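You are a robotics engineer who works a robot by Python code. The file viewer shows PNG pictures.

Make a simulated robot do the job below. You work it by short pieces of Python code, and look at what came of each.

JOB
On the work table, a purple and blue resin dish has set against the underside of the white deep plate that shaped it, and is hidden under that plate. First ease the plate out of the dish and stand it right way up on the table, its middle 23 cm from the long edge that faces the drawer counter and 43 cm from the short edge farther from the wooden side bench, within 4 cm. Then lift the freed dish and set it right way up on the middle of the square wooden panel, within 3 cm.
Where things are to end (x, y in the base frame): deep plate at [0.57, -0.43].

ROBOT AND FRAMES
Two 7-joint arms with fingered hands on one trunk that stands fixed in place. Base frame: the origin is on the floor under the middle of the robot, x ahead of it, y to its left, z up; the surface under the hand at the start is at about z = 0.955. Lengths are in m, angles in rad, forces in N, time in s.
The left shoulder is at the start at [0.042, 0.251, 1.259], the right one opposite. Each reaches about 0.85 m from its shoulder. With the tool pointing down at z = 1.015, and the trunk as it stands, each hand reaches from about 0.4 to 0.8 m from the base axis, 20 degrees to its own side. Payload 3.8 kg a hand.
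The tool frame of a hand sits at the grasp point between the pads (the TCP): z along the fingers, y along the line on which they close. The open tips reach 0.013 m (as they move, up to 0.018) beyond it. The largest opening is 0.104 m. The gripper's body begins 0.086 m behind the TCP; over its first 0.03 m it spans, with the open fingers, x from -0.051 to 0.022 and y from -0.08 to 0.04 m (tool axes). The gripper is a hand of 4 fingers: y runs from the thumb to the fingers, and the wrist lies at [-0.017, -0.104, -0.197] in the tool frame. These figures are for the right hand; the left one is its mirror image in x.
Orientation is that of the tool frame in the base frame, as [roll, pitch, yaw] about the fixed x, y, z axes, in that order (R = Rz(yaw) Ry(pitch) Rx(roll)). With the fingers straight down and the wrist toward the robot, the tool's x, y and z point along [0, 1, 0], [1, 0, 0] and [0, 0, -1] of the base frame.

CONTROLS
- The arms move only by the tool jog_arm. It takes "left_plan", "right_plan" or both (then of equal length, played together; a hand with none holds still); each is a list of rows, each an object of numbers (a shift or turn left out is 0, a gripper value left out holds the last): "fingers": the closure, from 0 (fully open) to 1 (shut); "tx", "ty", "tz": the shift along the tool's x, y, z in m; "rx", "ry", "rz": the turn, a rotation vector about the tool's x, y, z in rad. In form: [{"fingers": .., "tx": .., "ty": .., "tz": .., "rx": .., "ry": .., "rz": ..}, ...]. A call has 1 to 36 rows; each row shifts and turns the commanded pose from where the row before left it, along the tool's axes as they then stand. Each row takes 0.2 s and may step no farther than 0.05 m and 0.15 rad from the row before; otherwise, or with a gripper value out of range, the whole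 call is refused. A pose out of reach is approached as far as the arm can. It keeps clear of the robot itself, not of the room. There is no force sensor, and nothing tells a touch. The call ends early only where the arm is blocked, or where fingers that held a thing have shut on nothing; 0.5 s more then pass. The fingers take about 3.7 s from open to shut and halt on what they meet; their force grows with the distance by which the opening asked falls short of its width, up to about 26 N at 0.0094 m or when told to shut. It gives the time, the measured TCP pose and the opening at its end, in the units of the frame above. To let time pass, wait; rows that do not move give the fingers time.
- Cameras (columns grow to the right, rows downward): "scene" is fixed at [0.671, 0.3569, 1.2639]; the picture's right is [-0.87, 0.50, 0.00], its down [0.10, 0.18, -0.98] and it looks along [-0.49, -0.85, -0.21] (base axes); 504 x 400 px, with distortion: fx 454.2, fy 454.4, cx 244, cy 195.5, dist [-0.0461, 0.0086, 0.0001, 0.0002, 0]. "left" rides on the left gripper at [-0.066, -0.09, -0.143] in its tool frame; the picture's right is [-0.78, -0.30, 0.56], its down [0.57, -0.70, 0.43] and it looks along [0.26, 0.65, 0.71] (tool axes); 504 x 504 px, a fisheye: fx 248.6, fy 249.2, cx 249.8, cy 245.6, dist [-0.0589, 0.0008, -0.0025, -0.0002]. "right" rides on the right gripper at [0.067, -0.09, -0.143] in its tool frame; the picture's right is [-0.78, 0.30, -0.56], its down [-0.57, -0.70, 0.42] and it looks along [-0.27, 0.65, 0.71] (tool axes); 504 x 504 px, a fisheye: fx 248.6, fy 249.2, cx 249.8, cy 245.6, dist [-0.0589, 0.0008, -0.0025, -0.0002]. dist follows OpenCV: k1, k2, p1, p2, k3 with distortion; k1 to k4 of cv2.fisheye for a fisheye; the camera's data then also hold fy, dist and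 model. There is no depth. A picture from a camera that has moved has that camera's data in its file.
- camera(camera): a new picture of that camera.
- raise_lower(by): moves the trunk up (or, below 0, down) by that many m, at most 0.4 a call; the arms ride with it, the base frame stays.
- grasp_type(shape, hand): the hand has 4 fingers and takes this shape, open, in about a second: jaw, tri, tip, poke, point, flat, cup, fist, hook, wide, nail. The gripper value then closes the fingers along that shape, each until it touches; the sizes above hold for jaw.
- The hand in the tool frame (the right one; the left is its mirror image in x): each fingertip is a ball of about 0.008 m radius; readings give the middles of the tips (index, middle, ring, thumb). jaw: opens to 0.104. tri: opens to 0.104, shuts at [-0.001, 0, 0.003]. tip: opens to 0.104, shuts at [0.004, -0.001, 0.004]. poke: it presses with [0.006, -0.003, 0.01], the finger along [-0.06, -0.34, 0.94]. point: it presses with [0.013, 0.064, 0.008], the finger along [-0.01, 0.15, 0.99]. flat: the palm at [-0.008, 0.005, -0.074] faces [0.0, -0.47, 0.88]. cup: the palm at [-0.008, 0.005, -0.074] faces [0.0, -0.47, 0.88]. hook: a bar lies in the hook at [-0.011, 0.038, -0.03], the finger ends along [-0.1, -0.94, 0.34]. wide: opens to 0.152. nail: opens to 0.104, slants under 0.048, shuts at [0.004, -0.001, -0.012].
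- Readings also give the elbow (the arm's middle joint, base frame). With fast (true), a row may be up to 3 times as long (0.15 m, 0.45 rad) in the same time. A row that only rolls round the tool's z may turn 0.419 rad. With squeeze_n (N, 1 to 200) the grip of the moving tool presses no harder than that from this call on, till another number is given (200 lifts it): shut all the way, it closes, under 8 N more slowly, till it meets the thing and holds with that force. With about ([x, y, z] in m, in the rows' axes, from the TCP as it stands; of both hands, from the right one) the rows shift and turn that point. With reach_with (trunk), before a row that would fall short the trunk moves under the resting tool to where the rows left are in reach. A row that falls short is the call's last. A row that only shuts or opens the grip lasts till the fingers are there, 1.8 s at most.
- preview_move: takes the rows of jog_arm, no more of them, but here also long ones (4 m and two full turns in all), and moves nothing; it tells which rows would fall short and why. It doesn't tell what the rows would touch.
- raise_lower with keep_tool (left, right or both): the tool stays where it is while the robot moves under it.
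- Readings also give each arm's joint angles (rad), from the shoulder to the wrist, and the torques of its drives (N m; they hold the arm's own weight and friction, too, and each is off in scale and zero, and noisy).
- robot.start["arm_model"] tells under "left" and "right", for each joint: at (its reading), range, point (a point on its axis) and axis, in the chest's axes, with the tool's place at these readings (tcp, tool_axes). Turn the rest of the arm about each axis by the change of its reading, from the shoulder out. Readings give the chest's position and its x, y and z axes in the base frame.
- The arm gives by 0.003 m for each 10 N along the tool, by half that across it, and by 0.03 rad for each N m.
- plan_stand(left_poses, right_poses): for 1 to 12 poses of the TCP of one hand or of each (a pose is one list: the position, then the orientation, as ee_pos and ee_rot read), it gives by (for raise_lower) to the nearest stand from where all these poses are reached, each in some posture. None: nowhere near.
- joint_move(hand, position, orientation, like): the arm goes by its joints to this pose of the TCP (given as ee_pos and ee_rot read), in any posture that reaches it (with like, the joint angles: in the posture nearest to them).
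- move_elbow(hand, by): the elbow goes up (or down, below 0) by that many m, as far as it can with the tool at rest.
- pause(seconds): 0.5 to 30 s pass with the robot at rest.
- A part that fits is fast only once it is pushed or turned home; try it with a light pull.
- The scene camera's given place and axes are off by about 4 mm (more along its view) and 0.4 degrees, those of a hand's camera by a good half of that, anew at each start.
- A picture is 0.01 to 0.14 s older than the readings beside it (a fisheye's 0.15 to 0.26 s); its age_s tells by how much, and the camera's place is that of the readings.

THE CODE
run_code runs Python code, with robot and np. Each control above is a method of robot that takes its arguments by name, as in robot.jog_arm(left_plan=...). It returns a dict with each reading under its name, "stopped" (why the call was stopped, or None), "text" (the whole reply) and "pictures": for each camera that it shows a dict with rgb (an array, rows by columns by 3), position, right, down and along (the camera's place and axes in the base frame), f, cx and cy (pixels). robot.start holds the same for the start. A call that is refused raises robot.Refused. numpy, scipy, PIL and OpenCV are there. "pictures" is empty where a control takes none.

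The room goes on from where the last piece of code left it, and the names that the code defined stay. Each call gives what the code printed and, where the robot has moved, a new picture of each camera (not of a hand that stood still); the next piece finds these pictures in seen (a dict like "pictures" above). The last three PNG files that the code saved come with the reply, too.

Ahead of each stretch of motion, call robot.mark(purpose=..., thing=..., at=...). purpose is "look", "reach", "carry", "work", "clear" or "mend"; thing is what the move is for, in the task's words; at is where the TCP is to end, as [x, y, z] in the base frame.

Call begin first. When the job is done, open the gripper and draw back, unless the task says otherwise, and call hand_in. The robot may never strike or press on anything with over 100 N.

Request:
begin()

```text
The code runs in /workdir/runs/start0.
clock: 0.0
left_ee_pos: [0.4893, -0.0985, 1.2625]
left_ee_rot: [-3.139, -0.001, 1.571]
left_gripper_width: 0.1035
left_shape: jaw
left_fingertips: [[-0.012, 0.0587, 0.0029], [0.0103, 0.0601, 0.0049], [0.0349, 0.0599, 0.0003], [0.0003, -0.0605, 0.0012]]
left_joint angles: [1.714, -0.168, -0.997, 1.388, 0.824, -2.016, 1.211]
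left_joint torques: [19.95, 1.8, 6.81, 0.63, -0.56, 0.25, -0.01]
left_elbow: [0.3567, 0.173, 1.3029]
right_ee_pos: [0.3627, -0.4957, 1.2516]
right_ee_rot: [-3.14, -0.002, 1.573]
right_gripper_width: 0.1038
right_shape: jaw
right_fingertips: [[0.0117, 0.0592, 0.0026], [-0.0113, 0.0597, 0.0039], [-0.035, 0.0593, 0.0003], [-0.0007, -0.0601, 0.0006]]
right_joint angles: [0.778, 2.094, -0.415, 1.995, 1.962, -1.091, 0.195]
right_joint torques: [2.42, 8.78, 7.18, -3.79, -0.13, 0.9, 0.14]
right_elbow: [-0.0367, -0.5378, 1.3908]
trunk travel left (down, up): [-0.41, 0.346]
chest position: [0.0253, -0.0023, 1.2597]
chest axes: [[0.9982, 0.0005, -0.0598], [-0.0004, 1.0, 0.0019], [0.0598, -0.0019, 0.9982]]
at 0 s; pictures: scene, right, left
```

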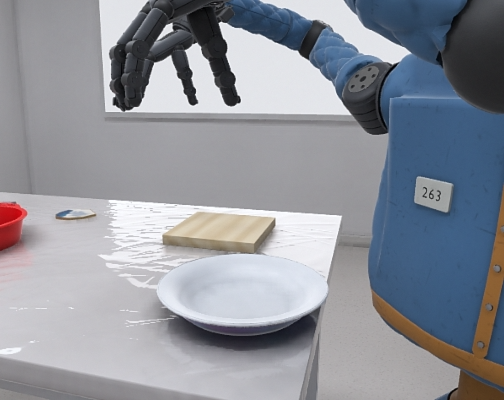

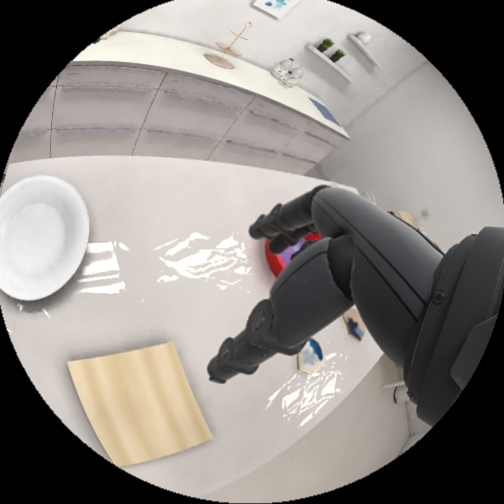

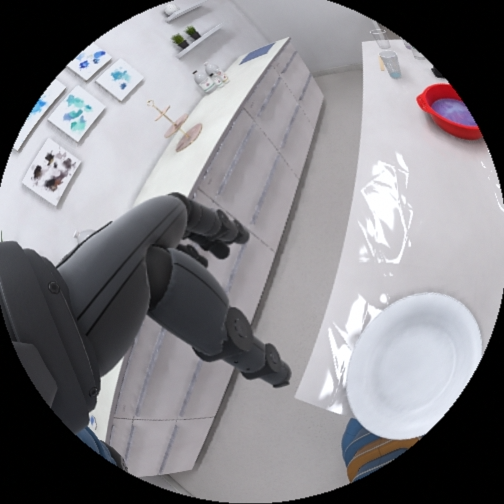

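```python
from PIL import Image
import cv2, json
S=robot.start
print(S.keys())
for k,v in S['pictures'].items():
    print(k,{a:(b if a!='rgb' else b.shape) for a,b in v.items()})
print(json.dumps(S['arm_model'],default=str))
def save(p,name,box=None,s=2):
    im=Image.fromarray(p['rgb'])
    if box: im=im.crop(box)
    im=im.resize((int(im.width*s),int(im.height*s)),Image.BICUBIC); im.save(name)
save(S['pictures']['scene'],'a.png',(130,190,350,360),5)
save(S['pictures']['right'],'b.png',None,2)
save(S['pictures']['left'],'c.png',None,2)
```

```text
dict_keys(['stopped', 'text', 'clock', 'left_ee_pos', 'left_ee_rot', 'left_gripper_width', 'left_shape', 'left_fingertips', 'left_joint angles', 'left_joint torques', 'left_elbow', 'right_ee_pos', 'right_ee_rot', 'right_gripper_width', 'right_shape', 'right_fingertips', 'right_joint angles', 'right_joint torques', 'right_elbow', 'trunk travel left (down, up)', 'chest position', 'chest axes', 'pictures', 'arm_model'])
scene {'position': array([0.671 , 0.3569, 1.2639]), 'right': array([-0.8678,  0.4969,  0.    ]), 'down': array([ 0.1049,  0.1831, -0.9775]), 'along': array([-0.4858, -0.8482, -0.211 ]), 'f': 454.2, 'cx': 244.0, 'cy': 195.5, 'fy': 454.4, 'dist': array([-0.0461,  0.0086,  0.0001,  0.0002,  0.    ]), 'model': 'radial', 'age_s': 0.075, 'rgb': (400, 504, 3)}
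right {'position': array([ 0.2725, -0.4293,  1.396 ]), 'right': array([ 0.2971, -0.777 ,  0.555 ]), 'down': array([-0.7004, -0.5724, -0.4263]), 'along': array([ 0.6489, -0.2621, -0.7143]), 'f': 248.6, 'cx': 249.8, 'cy': 245.6, 'fy': 249.2, 'dist': array([-0.0589,  0.0008, -0.0025, -0.0002]), 'model': 'fisheye', 'age_s': 0.233, 'rgb': (504, 504, 3)}
left {'position': array([ 0.3984, -0.1633,  1.4043]), 'right': array([-0.2949, -0.7753, -0.5585]), 'down': array([-0.7019,  0.5723, -0.424 ]), 'along': array([ 0.6484,  0.267 , -0.713 ]), 'f': 248.6, 'cx': 249.8, 'cy': 245.6, 'fy': 249.2, 'dist': array([-0.0589,  0.0008, -0.0025, -0.0002]), 'model': 'fisheye', 'age_s': 0.23, 'rgb': (504, 504, 3)}
{"left": {"at": [1.71356, -0.16808, -0.99711, 1.38806, 0.82397, -2.01568, 1.21178], "range": [[-1.15192, 2.96706], [-0.40143, 2.56563], [-2.56563, 2.56563], [0.03491, 2.51327], [-2.86234, 2.86234], [-2.00713, 2.00713], [-3.00197, 3.00197]], "point": [[0.0169, 0.184, 0.0004], [0.0169, 0.2531, 0.0002], [0.1113, 0.2369, 0.0141], [0.325, 0.1747, 0.0617], [0.351, 0.094, 0.1141], [0.3436, -0.0768, 0.2225], [0.3793, -0.0768, 0.1806]], "axis": [[-0.0001, -1.0, 0.0019], [-0.1447, 0.0019, 0.9895], [-0.9755, 0.1671, -0.143], [0.0317, -0.5367, -0.8432], [0.0368, 0.8436, -0.5356], [-0.7115, -0.3543, -0.6069], [-0.6493, 0.0011, 0.7605]], "slides": [false, false, false, false, false, false, false], "tcp": [0.4598, -0.0939, 0.0327], "tool_axes": [[-0.0016, 1.0, -0.0028], [0.9981, 0.0018, 0.0608], [0.0608, -0.0027, -0.9981]]}, "right": {"at": [0.77772, 2.09405, -0.41469, 1.99456, 1.9621, -1.09118, 0.19495], "range": [[-1.15192, 2.96706], [-0.40143, 2.56563], [-2.56563, 2.56563], [0.03491, 2.51327], [-2.86234, 2.86234], [-2.00713, 2.00713], [-3.00197, 3.00197]], "point": [[0.0169, -0.1792, 0.0011], [0.0169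, -0.2482, 0.0012], [-0.0171, -0.3319, 0.0357], [-0.0699, -0.5332, 0.128], [0.023, -0.5425, 0.1628], [0.2176, -0.5075, 0.2061], [0.2533, -0.5076, 0.1643]], "axis": [[-0.0001, -1.0, 0.0019], [-0.7109, -0.0013, -0.7033], [-0.3515, -0.8655, 0.3568], [-0.2711, 0.4589, 0.8461], [0.9613, 0.173, 0.2142], [0.1478, -0.9806, 0.1285], [0.6497, -0.0017, -0.7602]], "slides": [false, false, false, false, false, false, false], "tcp": [0.3339, -0.4912, 0.0163], "tool_axes": [[-0.0006, 1.0, -0.0026], [0.9981, 0.0007, 0.0613], [0.0613, -0.0026, -0.9981]]}}
at 0 s; pictures: a.png, b.png, c.png
```

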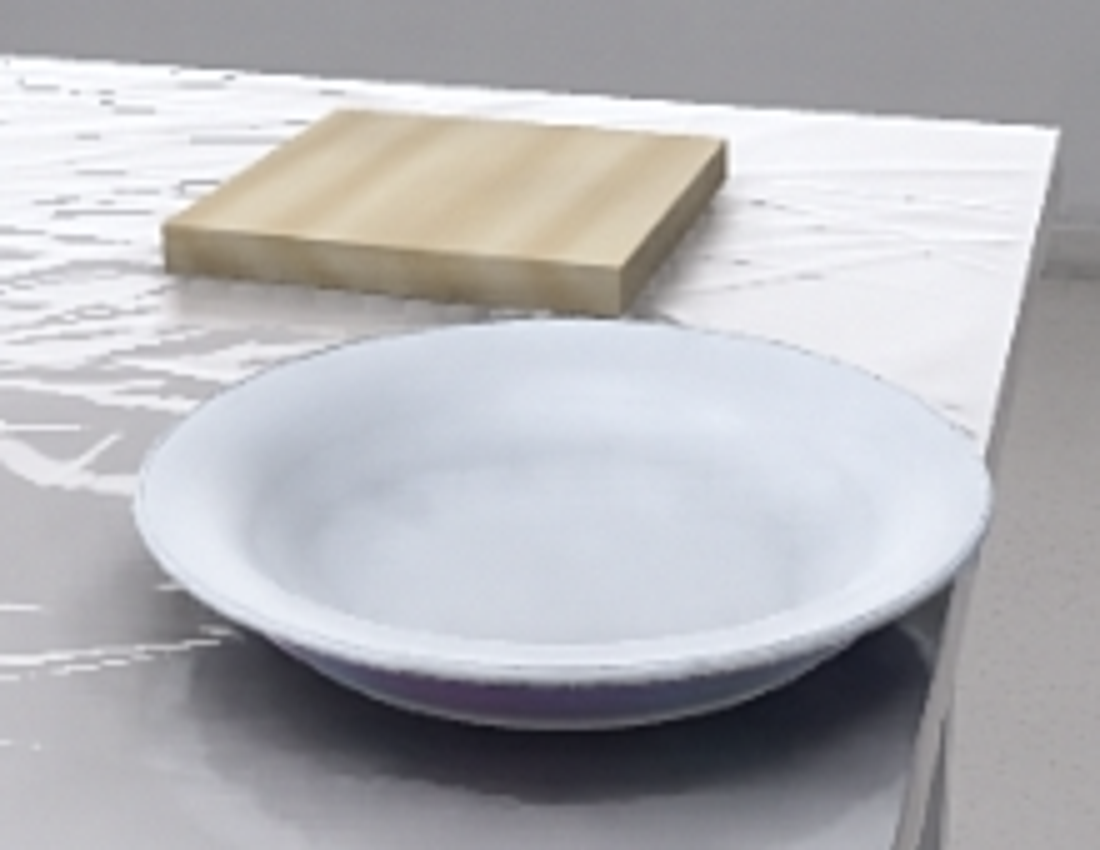

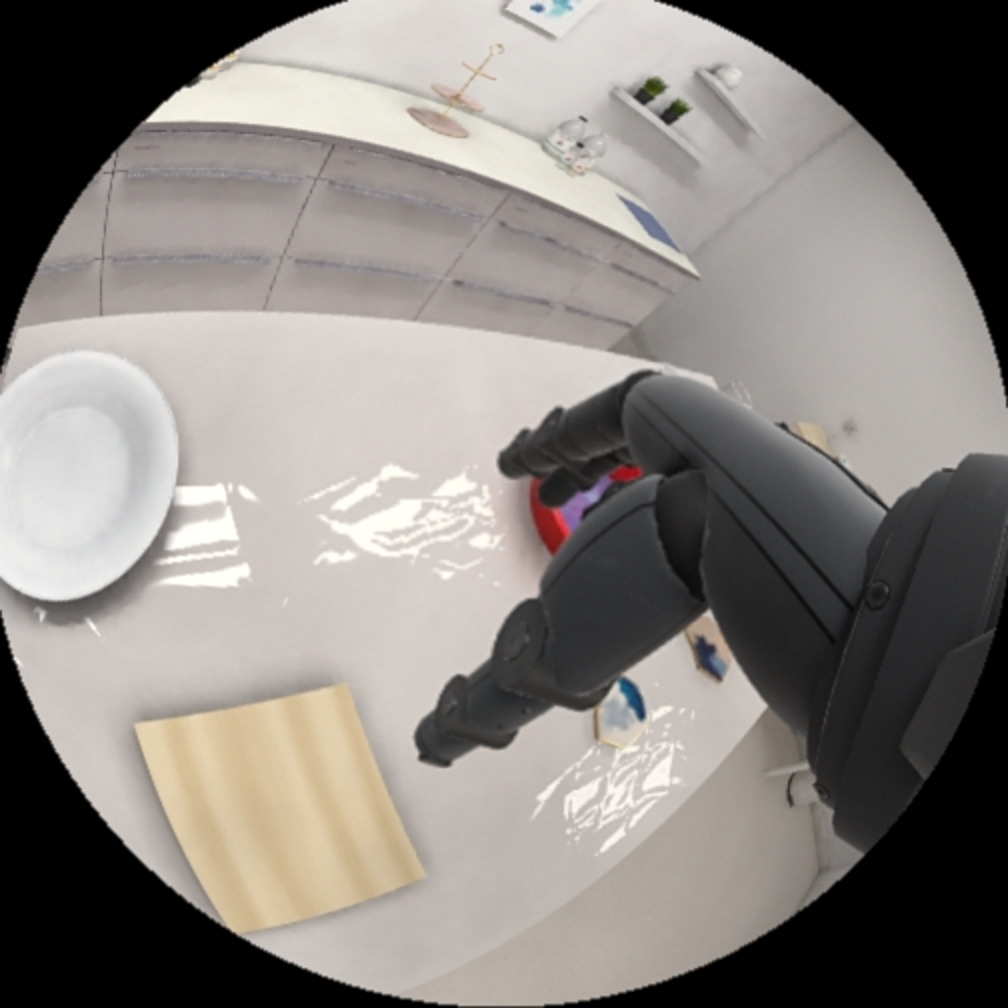

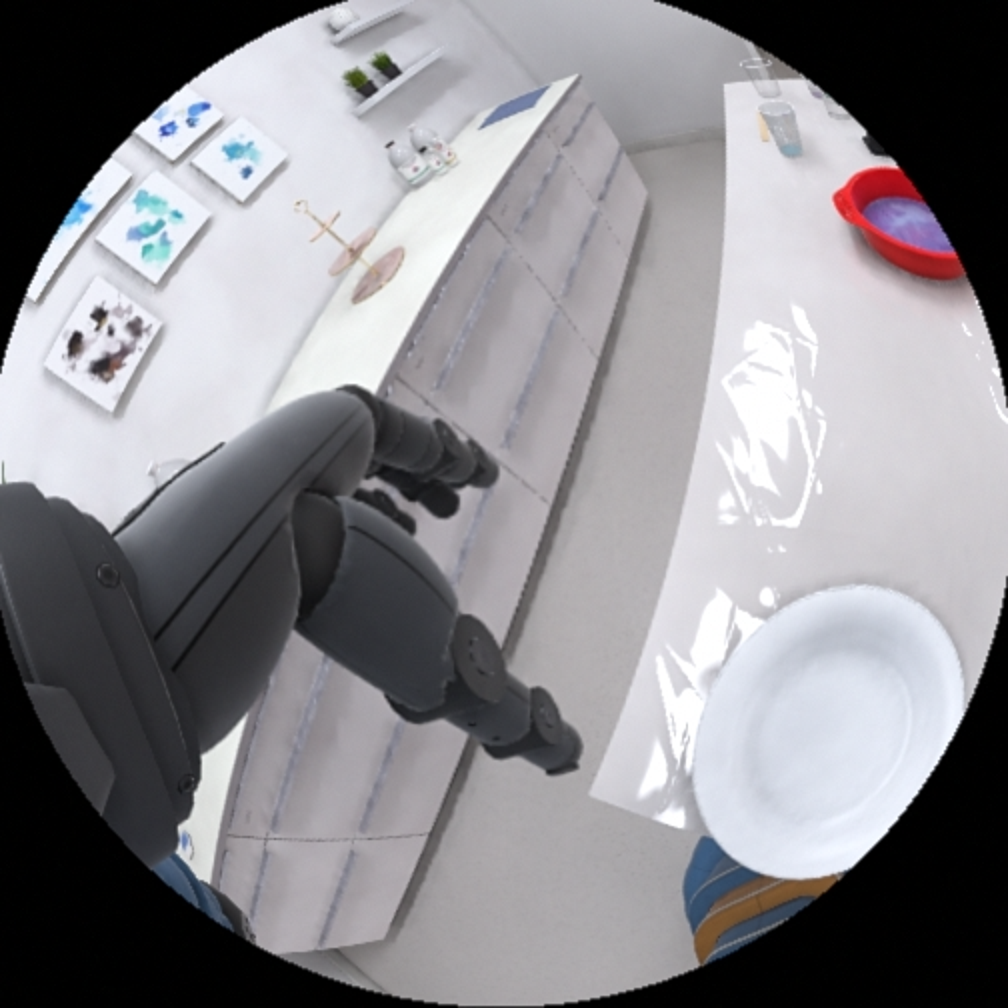

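```python
from scipy.spatial.transform import Rotation as Rot
from scipy.optimize import least_squares
np.set_printoptions(precision=4,suppress=True,linewidth=160)
def Kof(p): return np.array([[p['f'],0,p['cx']],[0,p['fy'],p['cy']],[0,0,1.]])
def Rof(p): return np.stack([p['right'],p['down'],p['along']],1)
def ray(p,uv):
    uv=np.array(uv,float).reshape(-1,1,2)
    if p['model']=='fisheye': n=cv2.fisheye.undistortPoints(uv,Kof(p),np.array(p['dist'],float))
    else: n=cv2.undistortPoints(uv,Kof(p),np.array(p['dist'],float))
    n=n.reshape(-1,2); d=np.c_[n,np.ones(len(n))]@Rof(p).T
    return d/np.linalg.norm(d,axis=1,keepdims=True)
def proj(p,X):
    X=np.array(X,float).reshape(-1,3); c=(X-p['position'])@Rof(p); k=p['dist']
    if p['model']=='fisheye':
        r=np.hypot(c[:,0],c[:,1])+1e-12; th=np.arctan2(r,c[:,2])
        td=th*(1+k[0]*th**2+k[1]*th**4+k[2]*th**6+k[3]*th**8)
        x=td*c[:,0]/r;y=td*c[:,1]/r
    else:
        a=c[:,0]/c[:,2];b=c[:,1]/c[:,2];r2=a*a+b*b;g=1+k[0]*r2+k[1]*r2**2+k[4]*r2**3
        x=a*g+2*k[2]*a*b+k[3]*(r2+2*a*a);y=b*g+k[2]*(r2+2*b*b)+2*k[3]*a*b
    return np.c_[p['f']*x+p['cx'],p['fy']*y+p['cy']]
def onz(p,uv,z):
    d=ray(p,uv); t=(z-p['position'][2])/d[:,2]; return p['position']+d*t[:,None]
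def tri(obs):
    A=np.zeros((3,3));b=np.zeros(3)
    for p,uv in obs:
        d=ray(p,uv)[0];M=np.eye(3)-np.outer(d,d);A+=M;b+=M@p['position']
    X=np.linalg.solve(A,b)
    return X,[np.round(proj(p,X)[0]-uv,1) for p,uv in obs]
P0=S['pictures']; sc,rc,lc=P0['scene'],P0['right'],P0['left']
def A5(u,v): return (130+(u+.5)/5-.5,190+(v+.5)/5-.5)
def B2(u,v): return ((u+.5)/2-.5,(v+.5)/2-.5)
for a,b in [((165,222),(348,683)),((622,268),(135,723)),((726,139),(236,936)),((338,109),(427,876))]:
    print(tri([(sc,A5(*a)),(rc,B2(*b))]))
print('panel bottom',onz(sc,[A5(167,272),A5(620,315)],0.955))
print('table corner',onz(lc,[B2(590,795),B2(724,84),B2(690,830),B2(700,450)],0.955))
print(onz(sc,[(341,215),(300,399),(0,357),(130,399),(0,192)],0.955))
save(rc,'a.png',(0,160,130,320),6)
save(lc,'b.png',(330,280,500,450),6)
save(sc,'c.png',None,2)
```

```text
(array([ 0.3665, -0.5207,  0.9845]), [array([-0.5, -0.1]), array([-0.5,  0.4])])
(array([ 0.229 , -0.3788,  0.9819]), [array([-0.9,  0.1]), array([-0.8,  0.4])])
(array([ 0.0853, -0.52  ,  0.9828]), [array([-0.5,  0.1]), array([-0.5,  0.3])])
(array([ 0.2256, -0.6571,  0.9856]), [array([-0.1, -0. ]), array([-0.2,  0.1])])
panel bottom [[ 0.3582 -0.5412  0.955 ]
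 [ 0.2168 -0.3967  0.955 ]]
table corner [[ 0.4266  0.0397  0.955 ]
 [ 1.5079 -1.0325  0.955 ]
 [ 0.3509 -0.0367  0.955 ]
 [ 0.685  -0.2215  0.955 ]]
[[-0.1433 -0.5392  0.955 ]
 [ 0.4125  0.0241  0.955 ]
 [ 0.6859 -0.2194  0.955 ]
 [ 0.5681 -0.0642  0.955 ]
 [ 0.6495 -1.3448  0.955 ]]
at 0 s; pictures: a.png, b.png, c.png
```

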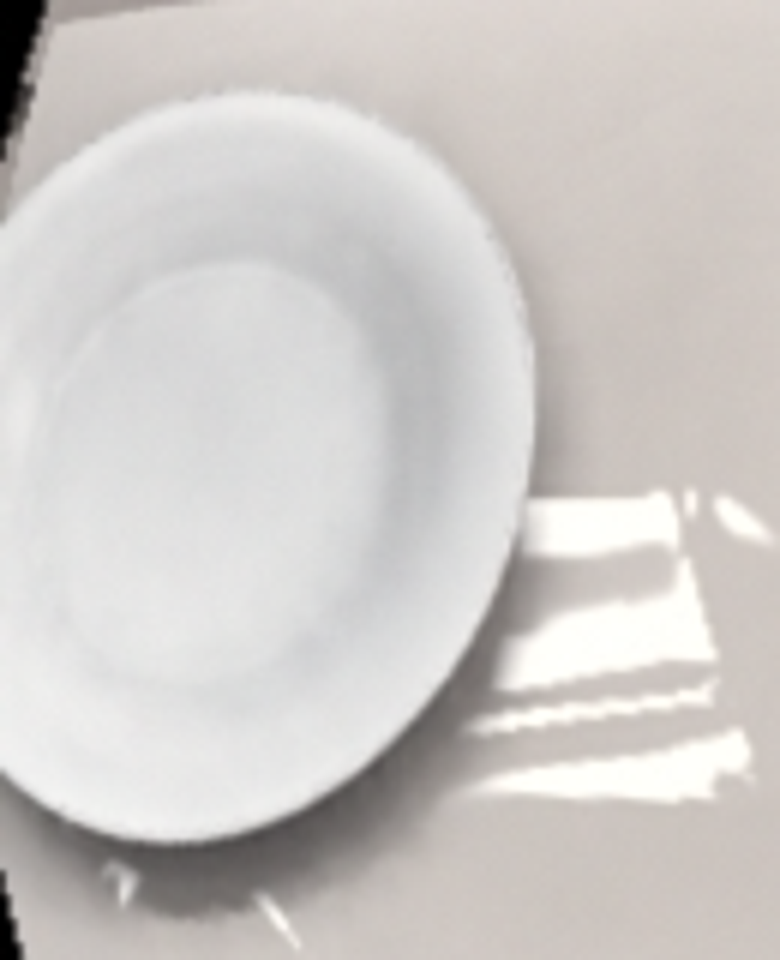

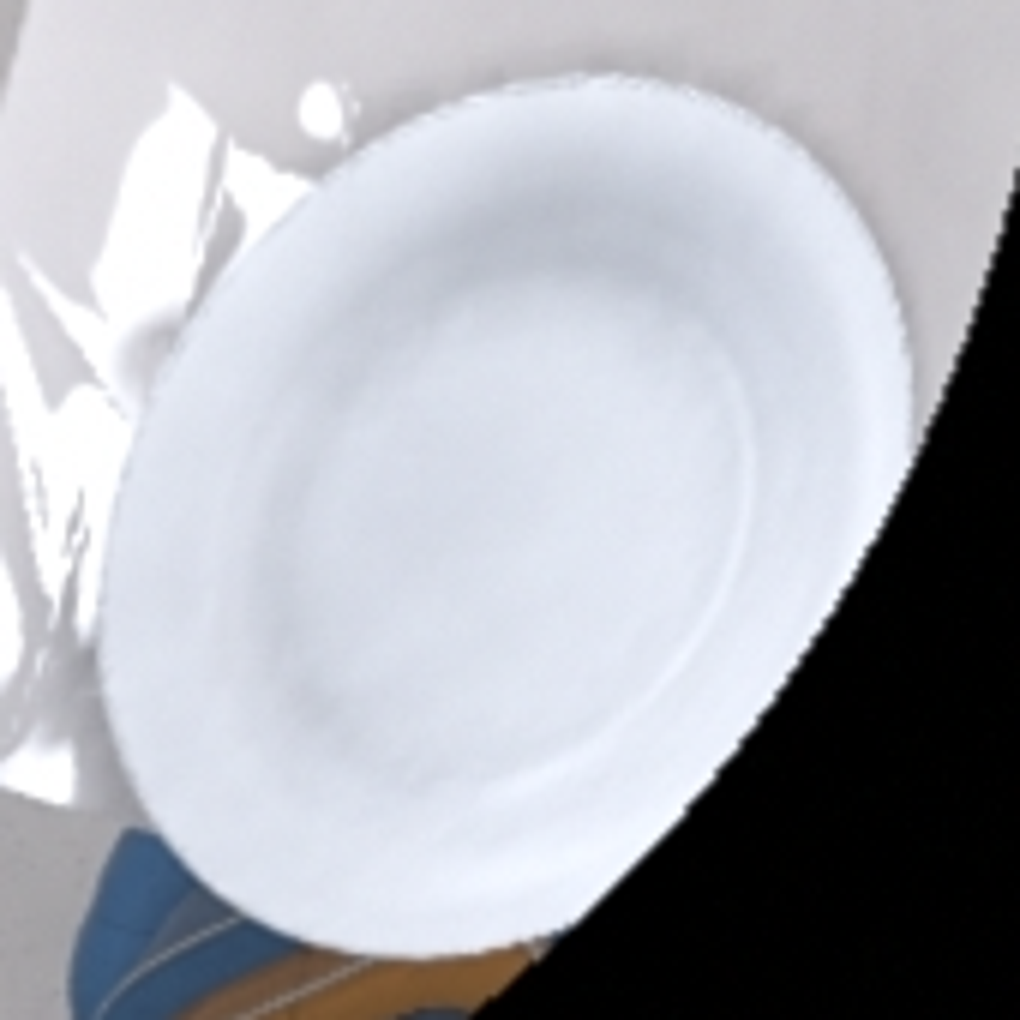

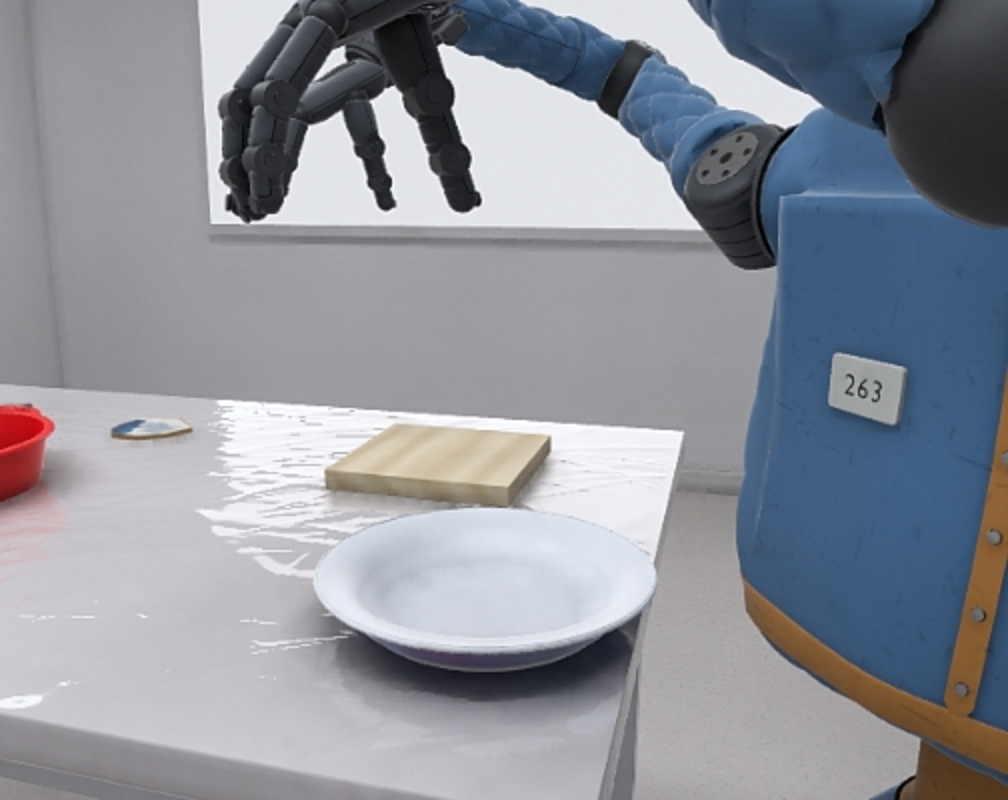

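```python
def C(box,s): return lambda u,v:(box[0]+(u+.5)/s-.5,box[1]+(v+.5)/s-.5)
Rr=C((0,160),6);Lr=C((330,280),6)
rim_s=[A5(*a) for a in [(133,510),(160,450),(240,385),(330,347),(430,326),(560,317),(680,325),(800,350),(900,390),(970,445),(993,495),(975,555),(880,628),(760,665),(600,684),(450,678),(330,655),(220,610),(160,565)]]
rim_r=[Rr(*a) for a in [(20,205),(100,135),(180,100),(260,92),(350,115),(430,165),(495,245),(530,340),(534,420),(520,530),(480,635),(420,720),(340,790),(260,830),(170,843),(90,828),(20,785)]]
rim_l=[Lr(*a) for a in [(600,72),(480,90),(360,148),(250,245),(180,335),(125,460),(100,620),(115,740),(160,835),(240,912),(330,950),(420,960),(520,942),(912,410),(895,280),(840,185),(770,122),(690,85)]]
def circ(c,r,n=720,tilt=(0,0)):
    a=np.linspace(0,2*np.pi,n,endpoint=False)
    x=r*np.cos(a);y=r*np.sin(a)
    return np.c_[c[0]+x,c[1]+y,c[2]+tilt[0]*x+tilt[1]*y]
def cdist(p,uvs,X):
    q=proj(p,X); uvs=np.array(uvs); D=np.linalg.norm(uvs[:,None]-q[None],axis=2); i=D.argmin(1)
    t=q[(i+1)%len(q)]-q[i-1]; t/=np.linalg.norm(t,axis=1,keepdims=True); e=uvs-q[i]
    return e[:,0]*t[:,1]-e[:,1]*t[:,0]
def fitc(obs,x0):
    f=lambda x:np.concatenate([cdist(p,u,circ(x[:3],x[3])) for p,u in obs])
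    r=least_squares(f,x0,x_scale=0.01,diff_step=1e-4); return r.x,np.round(r.fun,1)
print(fitc([(sc,rim_s),(rc,rim_r),(lc,rim_l)],[0.37,-0.16,1.0,0.11]))
print(fitc([(rc,rim_r),(lc,rim_l)],[0.37,-0.16,1.0,0.11]))
fl_r=[Rr(*a) for a in [(230,262),(150,285),(80,350),(48,440),(50,560),(100,660),(180,685),(280,655),(350,570),(388,450),(370,340),(310,278)]]
fl_l=[Lr(*a) for a in [(560,272),(660,295),(730,370),(752,470),(725,590),(650,700),(560,770),(460,795),(350,740),(295,600),(315,450),(400,335),(480,287)]]
print(fitc([(rc,fl_r),(lc,fl_l)],[0.37,-0.16,0.97,0.07]))
# table height
for z in (0.95,0.955,0.96,0.965):
    a=onz(sc,[(0,357),(130,379)],z); b=onz(lc,[B2(590,795),B2(700,450),B2(640,660)],z); c=onz(rc,[B2(100,317),B2(270,311),B2(450,322)],z)
    d=onz(sc,[(341,215),(300,399),(327,277)],z); e=onz(lc,[B2(590,795),B2(690,830)],z)
    print(z,'long',[(v[:,0]+v[:,1])/2**.5 for v in (a,b,c)],'short',[(v[:,0]-v[:,1])/2**.5 for v in (d,e)])
```

```text
(array([ 0.3606, -0.1883,  0.9944,  0.1259]), array([-0.3,  0.7, -0.8, -2. , -2.3, -2.3, -1.9, -1.2, -0.3,  0.6,  1.1,  0.9, -0.4, -0.5, -0.6, -0.6, -0.4,  0.1, -0. ,  1.2,  0.7,  0.6,  0.8,  1.4,  1. ,
       -0.1, -1.1, -1. , -1.6, -2. , -1.7, -1.2, -0.7,  0.3,  0.9,  1.5,  1.1,  0.4,  0.1,  0. , -0.6, -0.3, -0.3, -0.8, -1.1, -0.9, -0.5, -0.2,  0.5,  2.2,
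        1.5,  2. ,  1.9,  1.5]))
(array([ 0.3617, -0.1864,  0.9869,  0.1271]), array([ 0.1, -0.5, -0.6, -0.4,  0.4,  0.3, -0.4, -1.1, -0.7, -1.1, -1.3, -0.9, -0.3,  0.1,  0.9,  1.2,  1.5,  0.4,  0.3,  0.4,  0.7,  0.4,  0.7,  0.8,  0. ,
       -0.5, -0.8, -0.8, -0.8, -0.4,  0.5, -0.2,  0.3,  0.5,  0.5]))
(array([ 0.3618, -0.1864,  0.9633,  0.0747]), array([ 0.4,  0.9,  1.1,  2.5,  2.9,  0.8,  1. ,  0.1,  0.4, -0.5, -1.5, -0.9,  0.4,  0.5,  0.3,  0.1, -0.1, -0.7, -2.4, -3.4, -0.8,  1.6, -0. , -0.5, -0.2]))
0.95 long [array([0.3234, 0.3183]), array([0.3315, 0.3296, 0.3337]), array([0.3352, 0.3369, 0.3436])] short [array([0.2809, 0.2755, 0.2785]), array([0.2722, 0.2727])]
0.955 long [array([0.3298, 0.3248]), array([0.3297, 0.3278, 0.3319]), array([0.3302, 0.3319, 0.3385])] short [array([0.2799, 0.2747, 0.2776]), array([0.2736, 0.274 ])]
0.96 long [array([0.3363, 0.3313]), array([0.3279, 0.326 , 0.33  ]), array([0.3252, 0.3268, 0.3334])] short [array([0.279 , 0.2738, 0.2767]), array([0.2749, 0.2754])]
0.965 long [array([0.3427, 0.3378]), array([0.326 , 0.3242, 0.3282]), array([0.3202, 0.3218, 0.3283])] short [array([0.2781, 0.273 , 0.2758]), array([0.2763, 0.2768])]
at 0 s; pictures: none, as the robot has not moved
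```

```python
from PIL import ImageDraw
def overlay(p,name,box,s,curves=(),pts=(),gamma=1.0):
    a=(255*(p['rgb']/255.)**gamma).astype(np.uint8)
    im=Image.fromarray(a).crop(box); im=im.resize((int(im.width*s),int(im.height*s)),Image.BICUBIC); d=ImageDraw.Draw(im)
    cols=['red','lime','yellow','cyan','magenta','orange']
    for i,X in enumerate(curves):
        q=(proj(p,X)-box[:2]+.5)*s-.5
        for u,v in q[::max(1,len(q)//120)]: d.ellipse((u-1,v-1,u+1,v+1),fill=cols[i%6])
    for i,X in enumerate(pts):
        u,v=((proj(p,X)-box[:2]+.5)*s-.5)[0]; d.ellipse((u-4,v-4,u+4,v+4),outline=cols[i%6],width=2)
    im.save(name)
f=lambda x:cdist(sc,rim_s,circ(x[:3],0.126))
r=least_squares(f,[0.36,-0.187,0.994],x_scale=0.01,diff_step=1e-4);print(r.x,np.round(r.fun,1))
cs=r.x
dish_s=[A5(*a) for a in [(275,647),(320,677),(400,708),(480,725),(560,730),(650,724),(740,700),(810,670),(855,640)]]
f=lambda x:cdist(sc,dish_s,circ([cs[0],cs[1],x[0]],x[1]))
r=least_squares(f,[0.96,0.09],x_scale=0.01,diff_step=1e-4);print(r.x,np.round(r.fun,1))
overlay(sc,'a.png',(150,270,335,350),7,[],gamma=0.6)
overlay(sc,'b.png',(95,0,265,120),7,gamma=0.55)
AM=S['arm_model']; CH=np.array(S['chest position']); CR=np.array(S['chest axes']).T
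def fk(hand,q,CH=CH,CR=CR,full=False):
    m=AM[hand]; R=np.eye(3); t=np.zeros(3); pts=[]
    for i in range(7):
        p=np.array(m['point'][i]); a=np.array(m['axis'][i]); a=a/np.linalg.norm(a)
        pts.append(CH+CR@(R@p+t))
        Ri=Rot.from_rotvec(a*(q[i]-m['at'][i])).as_matrix()
        t=t+R@(p-Ri@p); R=R@Ri
    P=CH+CR@(R@np.array(m['tcp'])+t); RR=CR@R@np.array(m['tool_axes']).T
    return (P,RR,np.array(pts)) if full else (P,RR)
for h in ('left','right'):
    P,RR,pts=fk(h,AM[h]['at'],full=True);print(P,RR,pts)
    print(np.linalg.norm(pts[3]-pts[1]),np.linalg.norm(pts[5]-pts[3]),RR.T@(pts[5]-P))
    for e in (0.035,0.2,0.4,0.6,0.8):
        q=list(AM[h]['at']);q[3]=e;pp=fk(h,q,full=True)[2];print(e,np.linalg.norm(pp[5]-pp[1]))
```

```text
[ 0.3624 -0.1866  0.9962] [ 0.6  1.7  0.  -1.3 -1.7 -1.8 -1.4 -0.7  0.1  0.9  1.1  0.6 -0.8 -0.9 -1.  -0.9 -0.6  0.1  0.4]
[0.9646 0.0927] [-0.6 -0.1 -0.1 -0.4 -0.3 -0.2  0.8  0.9  0.1]
[ 0.4863 -0.096   1.2647] [[-0.0022  0.9999  0.001 ]
 [ 1.      0.0022 -0.0008]
 [-0.0008  0.001  -0.9999]] [[ 0.0421  0.1817  1.2594]
 [ 0.0421  0.2508  1.2594]
 [ 0.1371  0.2346  1.2676]
 [ 0.3533  0.1724  1.3022]
 [ 0.3825  0.0917  1.3528]
 [ 0.3816 -0.0794  1.4611]
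 [ 0.4147 -0.0793  1.4171]]
0.32381057143742537 0.29909357282301285 [ 0.0168 -0.1044 -0.1965]
0.035 0.621012988329828
0.2 0.622892410178284
0.4 0.619499888579377
0.6 0.6099275721167673
0.8 0.5942715033761977
[ 0.3598 -0.4934  1.2551] [[-0.0012  1.      0.0015]
 [ 1.      0.0011 -0.0007]
 [-0.0007  0.0015 -1.    ]] [[ 0.0423 -0.1815  1.2594]
 [ 0.0423 -0.2505  1.2594]
 [ 0.0105 -0.3343  1.2957]
 [-0.0366 -0.5358  1.3906]
 [ 0.0582 -0.5451  1.4198]
 [ 0.255  -0.5101  1.4515]
 [ 0.2882 -0.5101  1.4076]]
0.3237880720331846 0.2990220946825704 [-0.0167 -0.1045 -0.1965]
0.035 0.6209348117249873
0.2 0.6228086056171289
0.4 0.6194097983754401
0.6 0.6098318522953183
0.8 0.5941709010789468
at 0 s; pictures: a.png, b.png
```

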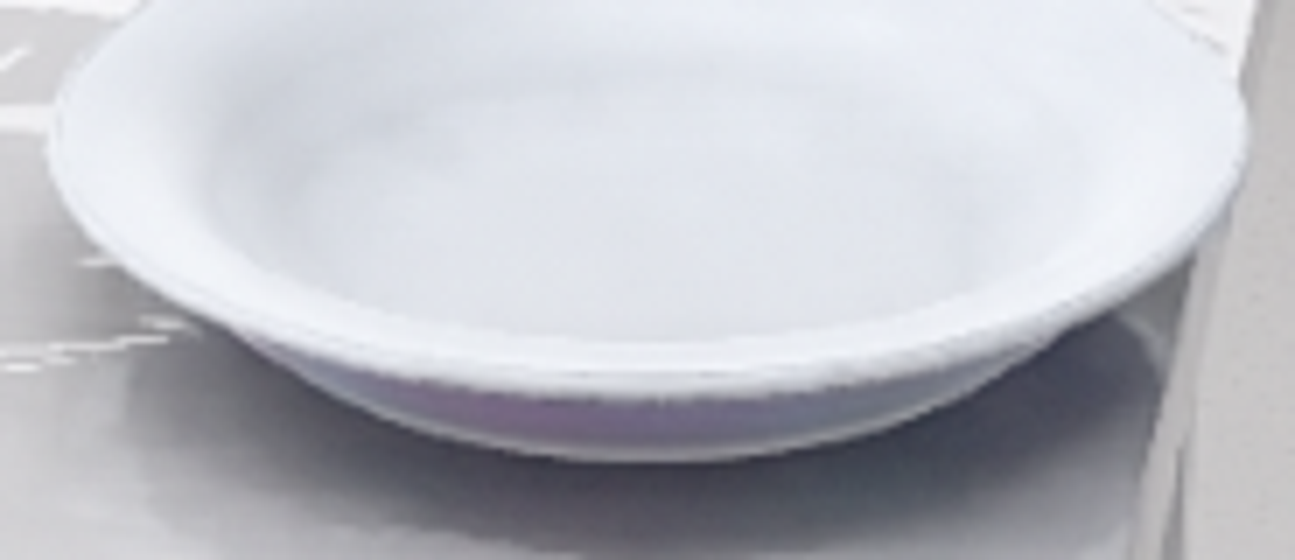

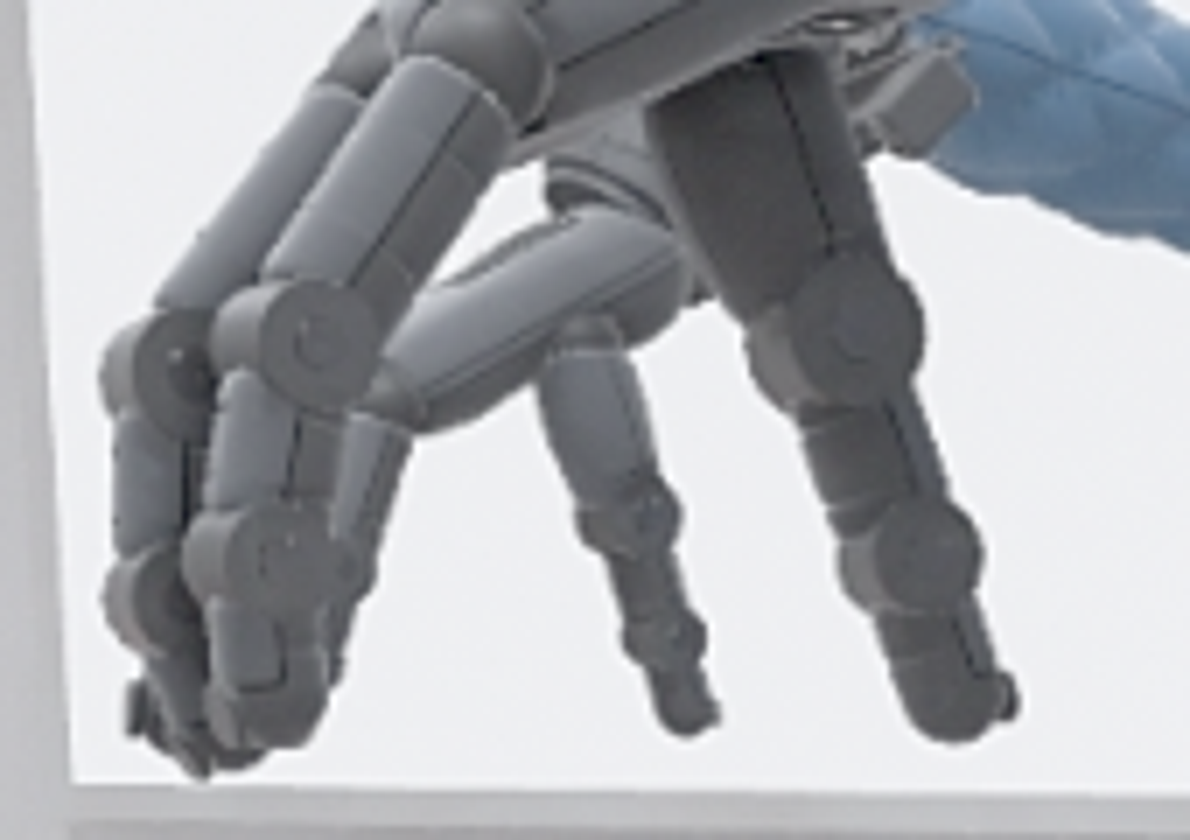

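```python
Z=np.array([0,0,1.]); D=np.pi/180
def er(phi): return np.array([np.cos(phi*D),np.sin(phi*D),0])
def gframe(phi,beta,mode,psi=0,slope=20):
    e=er(phi); z=-e*np.cos(beta*D)-Z*np.sin(beta*D); y=-e*np.sin(beta*D)+Z*np.cos(beta*D)
    if mode=='fu': y=-y
    R=np.stack([np.cross(y,z),y,z],1)
    n=Z*np.cos(slope*D)-e*np.sin(slope*D)
    return Rot.from_rotvec(n*psi*D).as_matrix()@R
SH={'left':np.array([0.0421,0.2508,1.2594]),'right':np.array([0.0423,-0.2505,1.2594])}
WR={'left':np.array([0.017,-0.104,-0.197]),'right':np.array([-0.017,-0.104,-0.197])}
def ik(hand,P,R,q0,w=0.002):
    rg=np.array(AM[hand]['range']); q0=np.clip(q0,rg[:,0]+1e-3,rg[:,1]-1e-3)
    def f(q):
        p,r=fk(hand,q); return np.r_[p-P,0.3*Rot.from_matrix(r@R.T).as_rotvec(),w*(q-q0)]
    r=least_squares(f,q0,bounds=(rg[:,0],rg[:,1]),max_nfev=60)
    return r.x,np.linalg.norm(r.fun[:6])
C0=np.array([0.3615,-0.187,0.990]); C1=np.array([0.57,-0.43,0.987])
for nm,c in (('start',C0),('goal',C1)):
  for phi in (70,90,110,128,140):
    s=f'{nm} {phi}: '
    for h,ph,be,mo in (('left',phi,25,'fu'),('left',phi,40,'tu'),('left',phi,55,'tu'),('left',phi,65,'tu'),('right',phi+180,35,'fu'),('right',phi+180,55,'fu'),('right',phi+180,70,'fu'),('right',phi+180,90,'fu')):
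        R=gframe(ph,be,mo);P=c+0.115*er(ph); s+=f'{h[0]}{mo}{be} {np.linalg.norm(P+R@WR[h]-SH[h]):.3f}  '
    print(s)
def pose6(P,R): return list(map(float,P))+list(map(float,Rot.from_matrix(R).as_euler('xyz')))
for phi in (90,100,110,125):
  for be in (45,55,65,85):
    r=robot.plan_stand(left_poses=[pose6(C1+0.115*er(phi),gframe(phi,50,'tu',psi=(128-phi)*0.7))],right_poses=[pose6(C1-0.115*er(phi),gframe(phi+180,be,'fu'))])
    print(phi,be,r['text'][:200])
```

```text
start 70: lfu25 0.446  ltu40 0.518  ltu55 0.496  ltu65 0.486  rfu35 0.275  rfu55 0.267  rfu70 0.279  rfu90 0.314  
start 90: lfu25 0.368  ltu40 0.417  ltu55 0.396  ltu65 0.390  rfu35 0.346  rfu55 0.316  rfu70 0.307  rfu90 0.315  
start 110: lfu25 0.316  ltu40 0.336  ltu55 0.315  ltu65 0.313  rfu35 0.411  rfu55 0.364  rfu70 0.336  rfu90 0.319  
start 128: lfu25 0.308  ltu40 0.305  ltu55 0.283  ltu65 0.283  rfu35 0.460  rfu55 0.401  rfu70 0.361  rfu90 0.324  
start 140: lfu25 0.326  ltu40 0.316  ltu55 0.294  ltu65 0.292  rfu35 0.488  rfu55 0.422  rfu70 0.376  rfu90 0.328  
goal 70: lfu25 0.748  ltu40 0.789  ltu55 0.779  ltu65 0.777  rfu35 0.583  rfu55 0.558  rfu70 0.548  rfu90 0.546  
goal 90: lfu25 0.675  ltu40 0.685  ltu55 0.679  ltu65 0.683  rfu35 0.651  rfu55 0.606  rfu70 0.577  rfu90 0.550  
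goal 110: lfu25 0.629  ltu40 0.606  ltu55 0.604  ltu65 0.613  rfu35 0.707  rfu55 0.647  rfu70 0.604  rfu90 0.556  
goal 128: lfu25 0.620  ltu40 0.575  ltu55 0.574  ltu65 0.586  rfu35 0.745  rfu55 0.676  rfu70 0.624  rfu90 0.563  
goal 140: lfu25 0.632  ltu40 0.581  ltu55 0.580  ltu65 0.590  rfu35 0.763  rfu55 0.690  rfu70 0.634  rfu90 0.567  
90 45 by: None
90 55 by: -0.3
90 65 by: -0.3
90 85 by: -0.3
100 45 by: None
100 55 by: None
100 65 by: -0.3
100 85 by: -0.3
110 45 by: None
110 55 by: None
110 65 by: -0.3
110 85 by: -0.3
125 45 by: None
125 55 by: None
125 65 by: None
125 85 by: -0.3
at 0 s; pictures: scene
```

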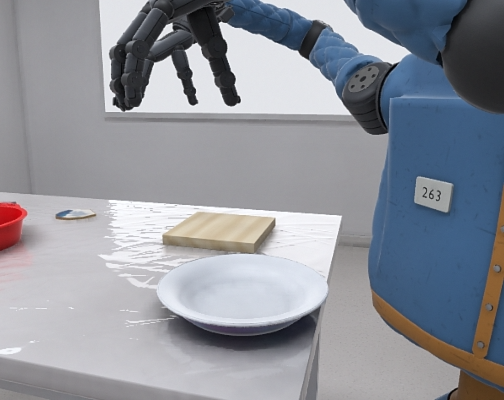

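```python
import time
rng=np.random.default_rng(0)
def ikall(hand,P,R,n=8):
    rg=np.array(AM[hand]['range']);out=[]
    for i in range(n):
        q0=np.array(AM[hand]['at']) if i==0 else rng.uniform(rg[:,0],rg[:,1])
        q,e=ik(hand,P,R,q0,w=0.0005); out.append((e,q))
    return sorted(out,key=lambda a:a[0])
t=time.time()
for phi in (110,120,130):
    for be,mo in ((20,'fu'),(30,'fu'),(35,'tu'),(45,'tu'),(55,'tu'),(65,'tu')):
        R=gframe(phi,be,mo);P=C1+0.115*er(phi)
        o=ikall('left',P,R,5)
        r=robot.plan_stand(left_poses=[pose6(P,R)])
        print(phi,be,mo,round(o[0][0],4),o[0][1].round(2),r['text'][:30])
print(time.time()-t)
```

```text
110 20 fu 0.0209 [ 1.37 -0.4  -1.57  0.78 -1.8   0.87 -0.03] by: -0.2
110 30 fu 0.0447 [ 1.41 -0.4  -1.57  0.8  -1.77  1.02 -0.01] by: None
110 35 tu 0.0 [ 1.29 -0.4  -2.14  0.58 -1.76 -0.56 -2.81] by: -0.3
110 45 tu 0.0 [ 1.21 -0.32 -1.64  0.69  0.36  0.19  0.87] by: -0.3
110 55 tu 0.0 [ 1.4  -0.38 -1.93  0.68  0.22  0.13  1.38] by: -0.3
110 65 tu 0.0057 [ 1.32 -0.4  -1.57  0.64  1.7  -0.36 -0.45] by: -0.3
120 20 fu 0.0246 [ 1.34 -0.4  -1.57  0.91 -2.03  0.91  0.34] by: None
120 30 fu 0.0807 [ 1.21 -0.4  -1.2   0.78  1.04 -1.15  3.  ] by: None
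120 35 tu 0.0 [ 0.8  -0.35 -1.08  0.86  0.18  0.08  0.31] by: -0.2
120 45 tu 0.0 [ 0.95 -0.31 -1.27  0.93  0.06 -0.16  0.71] by: -0.3
120 55 tu 0.0 [ 1.39 -0.35 -1.87  0.92  0.   -0.25  1.59] by: -0.3
120 65 tu 0.0 [ 1.24 -0.4  -1.47  0.81 -2.33  0.45 -2.76] by: -0.2
130 20 fu 0.0396 [ 1.31 -0.4  -1.57  1.03 -2.23  0.99  0.65] by: None
130 30 fu 0.0608 [ 1.37 -0.4  -1.57  1.01 -2.04  1.09  0.57] by: None
130 35 tu 0.0 [ 1.21 -0.38 -1.94  0.94  2.35  0.69 -0.89] by: -0.2
130 45 tu 0.0 [ 0.85 -0.37 -1.25  1.   -0.45 -0.4   1.1 ] by: -0.2
130 55 tu 0.0 [ 1.13 -0.37 -1.53  0.99 -0.   -0.55  1.17] by: -0.3
130 65 tu 0.0075 [ 1.25 -0.4  -1.57  0.96  0.39 -0.62  0.95] by: -0.2
7.1795032024383545
at 0 s; pictures: scene
```

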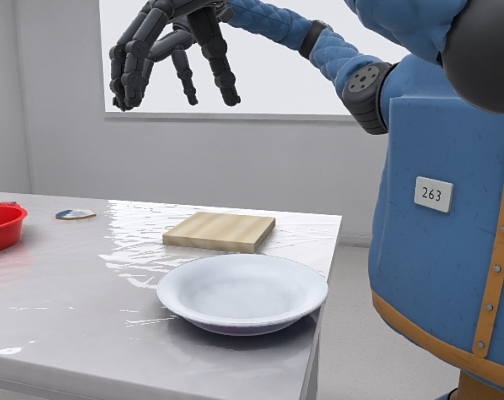

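```python
def RofE(e): return Rot.from_euler('xyz',e).as_matrix()
def cur(r,h): return np.array(r[h+'_ee_pos']),RofE(r[h+'_ee_rot'])
def row(a,b,f=None):
    t=a[1].T@(b[0]-a[0]); w=Rot.from_matrix(a[1].T@b[1]).as_rotvec()
    d=dict(zip(('tx','ty','tz','rx','ry','rz'),map(float,np.r_[t,w])))
    if f is not None: d['fingers']=float(f)
    return d
def rows(ps,fs=None): return [row(ps[i],ps[i+1],None if fs is None else fs[i]) for i in range(len(ps)-1)]
L0=cur(S,'left');R0=cur(S,'right')
for phi in (105,115,125):
    for be in (40,50,60):
        a=(C0+0.115*er(90),gframe(90,be,'tu'));b=(C1+0.115*er(phi),gframe(phi,be,'tu'))
        r=robot.preview_move(left_plan=rows([L0,a,b]))
        print(phi,be,r['text'][:700])
print(r.keys())
```

```text
105 40 every row is in reach
left fingertips at the last pose, as now bent (base frame): [[0.538, -0.36, 1.032], [0.56, -0.355, 1.032], [0.583, -0.346, 1.034], [0.529, -0.281, 0.942]]
105 50 every row is in reach
left fingertips at the last pose, as now bent (base frame): [[0.54, -0.366, 1.024], [0.562, -0.362, 1.024], [0.585, -0.353, 1.027], [0.527, -0.274, 0.949]]
105 60 left hand would fall short: row 2 (row 2: joint 2 at its end (1 is at the shoulder); short by 0.008 m and 0.0 rad; the last pose is in reach with the trunk moved by -0.15 m; with reach_with the robot looks for a place from which the rows are in reach)
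left fingertips at the last pose, as now bent (base frame): [[0.541, -0.372, 1.015], [0.564, -0.367, 1.015], [0.586, -0.359, 1.018], [0.526, -0.268, 0.957]]
115 40 every row is in reach
left fingertips at the last pose, as now bent (base frame): [[0.526, -0.366, 1.032], [0.548, -0.358, 1.032], [0.568, -0.345, 1.034], [0.504, -0.291, 0.942]]
115 50 every row is in reach
left fingertips at the last pose, as now bent (base frame): [[0.529, -0.373, 1.024], [0.551, -0.364, 1.024], [0.571, -0.352, 1.027], [0.501, -0.284, 0.949]]
115 60 every row is in reach
left fingertips at the last pose, as now bent (base frame): [[0.532, -0.378, 1.015], [0.553, -0.369, 1.015], [0.574, -0.357, 1.018], [0.499, -0.278, 0.957]]
125 40 every row is in reach
left fingertips at the last pose, as now bent (base frame): [[0.516, -0.375, 1.032], [0.536, -0.363, 1.032], [0.554, -0.346, 1.034], [0.481, -0.304, 0.942]]
125 50 every row is in reach
left fingertips at the last pose, as now bent (base frame): [[0.52, -0.38, 1.024], [0.54, -0.368, 1.024], [0.558, -0.352, 1.027], [0.477, -0.298, 0.949]]
125 60 every row is in reach
left fingertips at the last pose, as now bent (base frame): [[0.523, -0.385, 1.015], [0.543, -0.373, 1.015], [0.561, -0.357, 1.018], [0.473, -0.293, 0.957]]
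dict_keys(['stopped', 'text', 'every row is in reach', 'left fingertips at the last pose, as now bent (base frame)', 'pictures'])
at 0 s; pictures: scene
```

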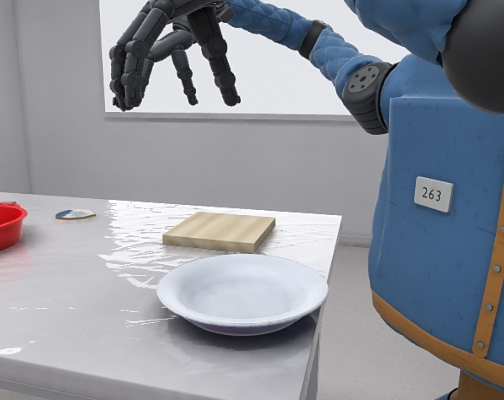

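```python
def short(r): 
    t=r['text'].split('\n'); t=[x for x in t if 'fingertips' not in x]; return ' | '.join(t)[:130]
for phi in (90,95,100,105):
    for be,ps in ((40,0),(40,10),(40,20),(48,20)):
        a=(C0+0.115*er(85),gframe(85,be,'tu',ps));b=(C1+0.115*er(phi),gframe(phi,be,'tu',ps))
        print('L',phi,be,ps,round(np.linalg.norm(b[0]+b[1]@WR['left']-SH['left']),3),short(robot.preview_move(left_plan=rows([L0,a,b]))))
    for be,ps in ((45,0),(55,0),(62,0),(40,-20),(48,-20),(55,-20)):
        a=(C0-0.115*er(85),gframe(265,be,'fu',ps));b=(C1-0.115*er(phi),gframe(phi+180,be,'fu',ps))
        print('R',phi,be,ps,round(np.linalg.norm(b[0]+b[1]@WR['right']-SH['right']),3),short(robot.preview_move(right_plan=rows([R0,a,b]))))
```

```text
L 90 40 0 0.685 left hand would fall short: row 2 (row 2: joint 2 at its end (1 is at the shoulder); short by 0.068 m and 0.017 rad; the last pose
L 90 40 10 0.655 left hand would fall short: row 2 (row 2: joint 2 at its end (1 is at the shoulder); short by 0.033 m and 0.0 rad; the last pose i
L 90 40 20 0.63 left hand would fall short: row 2 (row 2: joint 2 at its end (1 is at the shoulder); short by 0.009 m and 0.0 rad; the last pose i
L 90 48 20 0.625 left hand would fall short: row 2 (row 2: joint 2 at its end (1 is at the shoulder); short by 0.005 m and 0.0 rad; the last pose i
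R 90 45 0 0.628 every row is in reach
R 90 55 0 0.606 every row is in reach
R 90 62 0 0.592 every row is in reach
R 90 40 -20 0.592 every row is in reach
R 90 48 -20 0.58 every row is in reach
R 90 55 -20 0.572 every row is in reach
L 95 40 0 0.662 left hand would fall short: row 2 (row 2: joint 2 at its end (1 is at the shoulder); short by 0.046 m and 0.017 rad; the last pose
L 95 40 10 0.634 left hand would fall short: row 2 (row 2: joint 2 at its end (1 is at the shoulder); short by 0.012 m and 0.0 rad; the last pose i
L 95 40 20 0.614 every row is in reach
L 95 48 20 0.608 every row is in reach
R 95 45 0 0.641 right hand would fall short: row 2 (row 2: the arm is stretched; short by 0.015 m and 0.0 rad; the last pose is in reach with the 
R 95 55 0 0.617 every row is in reach
R 95 62 0 0.601 every row is in reach
R 95 40 -20 0.608 every row is in reach
R 95 48 -20 0.594 every row is in reach
R 95 55 -20 0.584 every row is in reach
L 100 40 0 0.641 left hand would fall short: row 2 (row 2: joint 2 at its end (1 is at the shoulder); short by 0.023 m and 0.017 rad; the last pose
L 100 40 10 0.616 every row is in reach
L 100 40 20 0.6 every row is in reach
L 100 48 20 0.595 every row is in reach
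R 100 45 0 0.654 right hand would fall short: row 2 (row 2: the arm is stretched; short by 0.027 m and 0.017 rad; the last pose is in reach with th
R 100 55 0 0.628 every row is in reach
R 100 62 0 0.61 every row is in reach
R 100 40 -20 0.623 every row is in reach
R 100 48 -20 0.608 every row is in reach
R 100 55 -20 0.596 every row is in reach
L 105 40 0 0.622 every row is in reach
L 105 40 10 0.601 every row is in reach
L 105 40 20 0.589 every row is in reach
L 105 48 20 0.585 every row is in reach
R 105 45 0 0.666 right hand would fall short: row 2 (row 2: the arm is stretched; short by 0.04 m and 0.035 rad; no clear posture reaches the last 
R 105 55 0 0.638 right hand would fall short: row 2 (row 2: the arm is stretched; short by 0.012 m and 0.017 rad; the last pose is in reach with th
R 105 62 0 0.619 every row is in reach
R 105 40 -20 0.638 right hand would fall short: row 2 (row 2: the arm is stretched; short by 0.011 m and 0.017 rad; the last pose is in reach with th
R 105 48 -20 0.621 every row is in reach
R 105 55 -20 0.607 every row is in reach
at 0 s; pictures: scene
```

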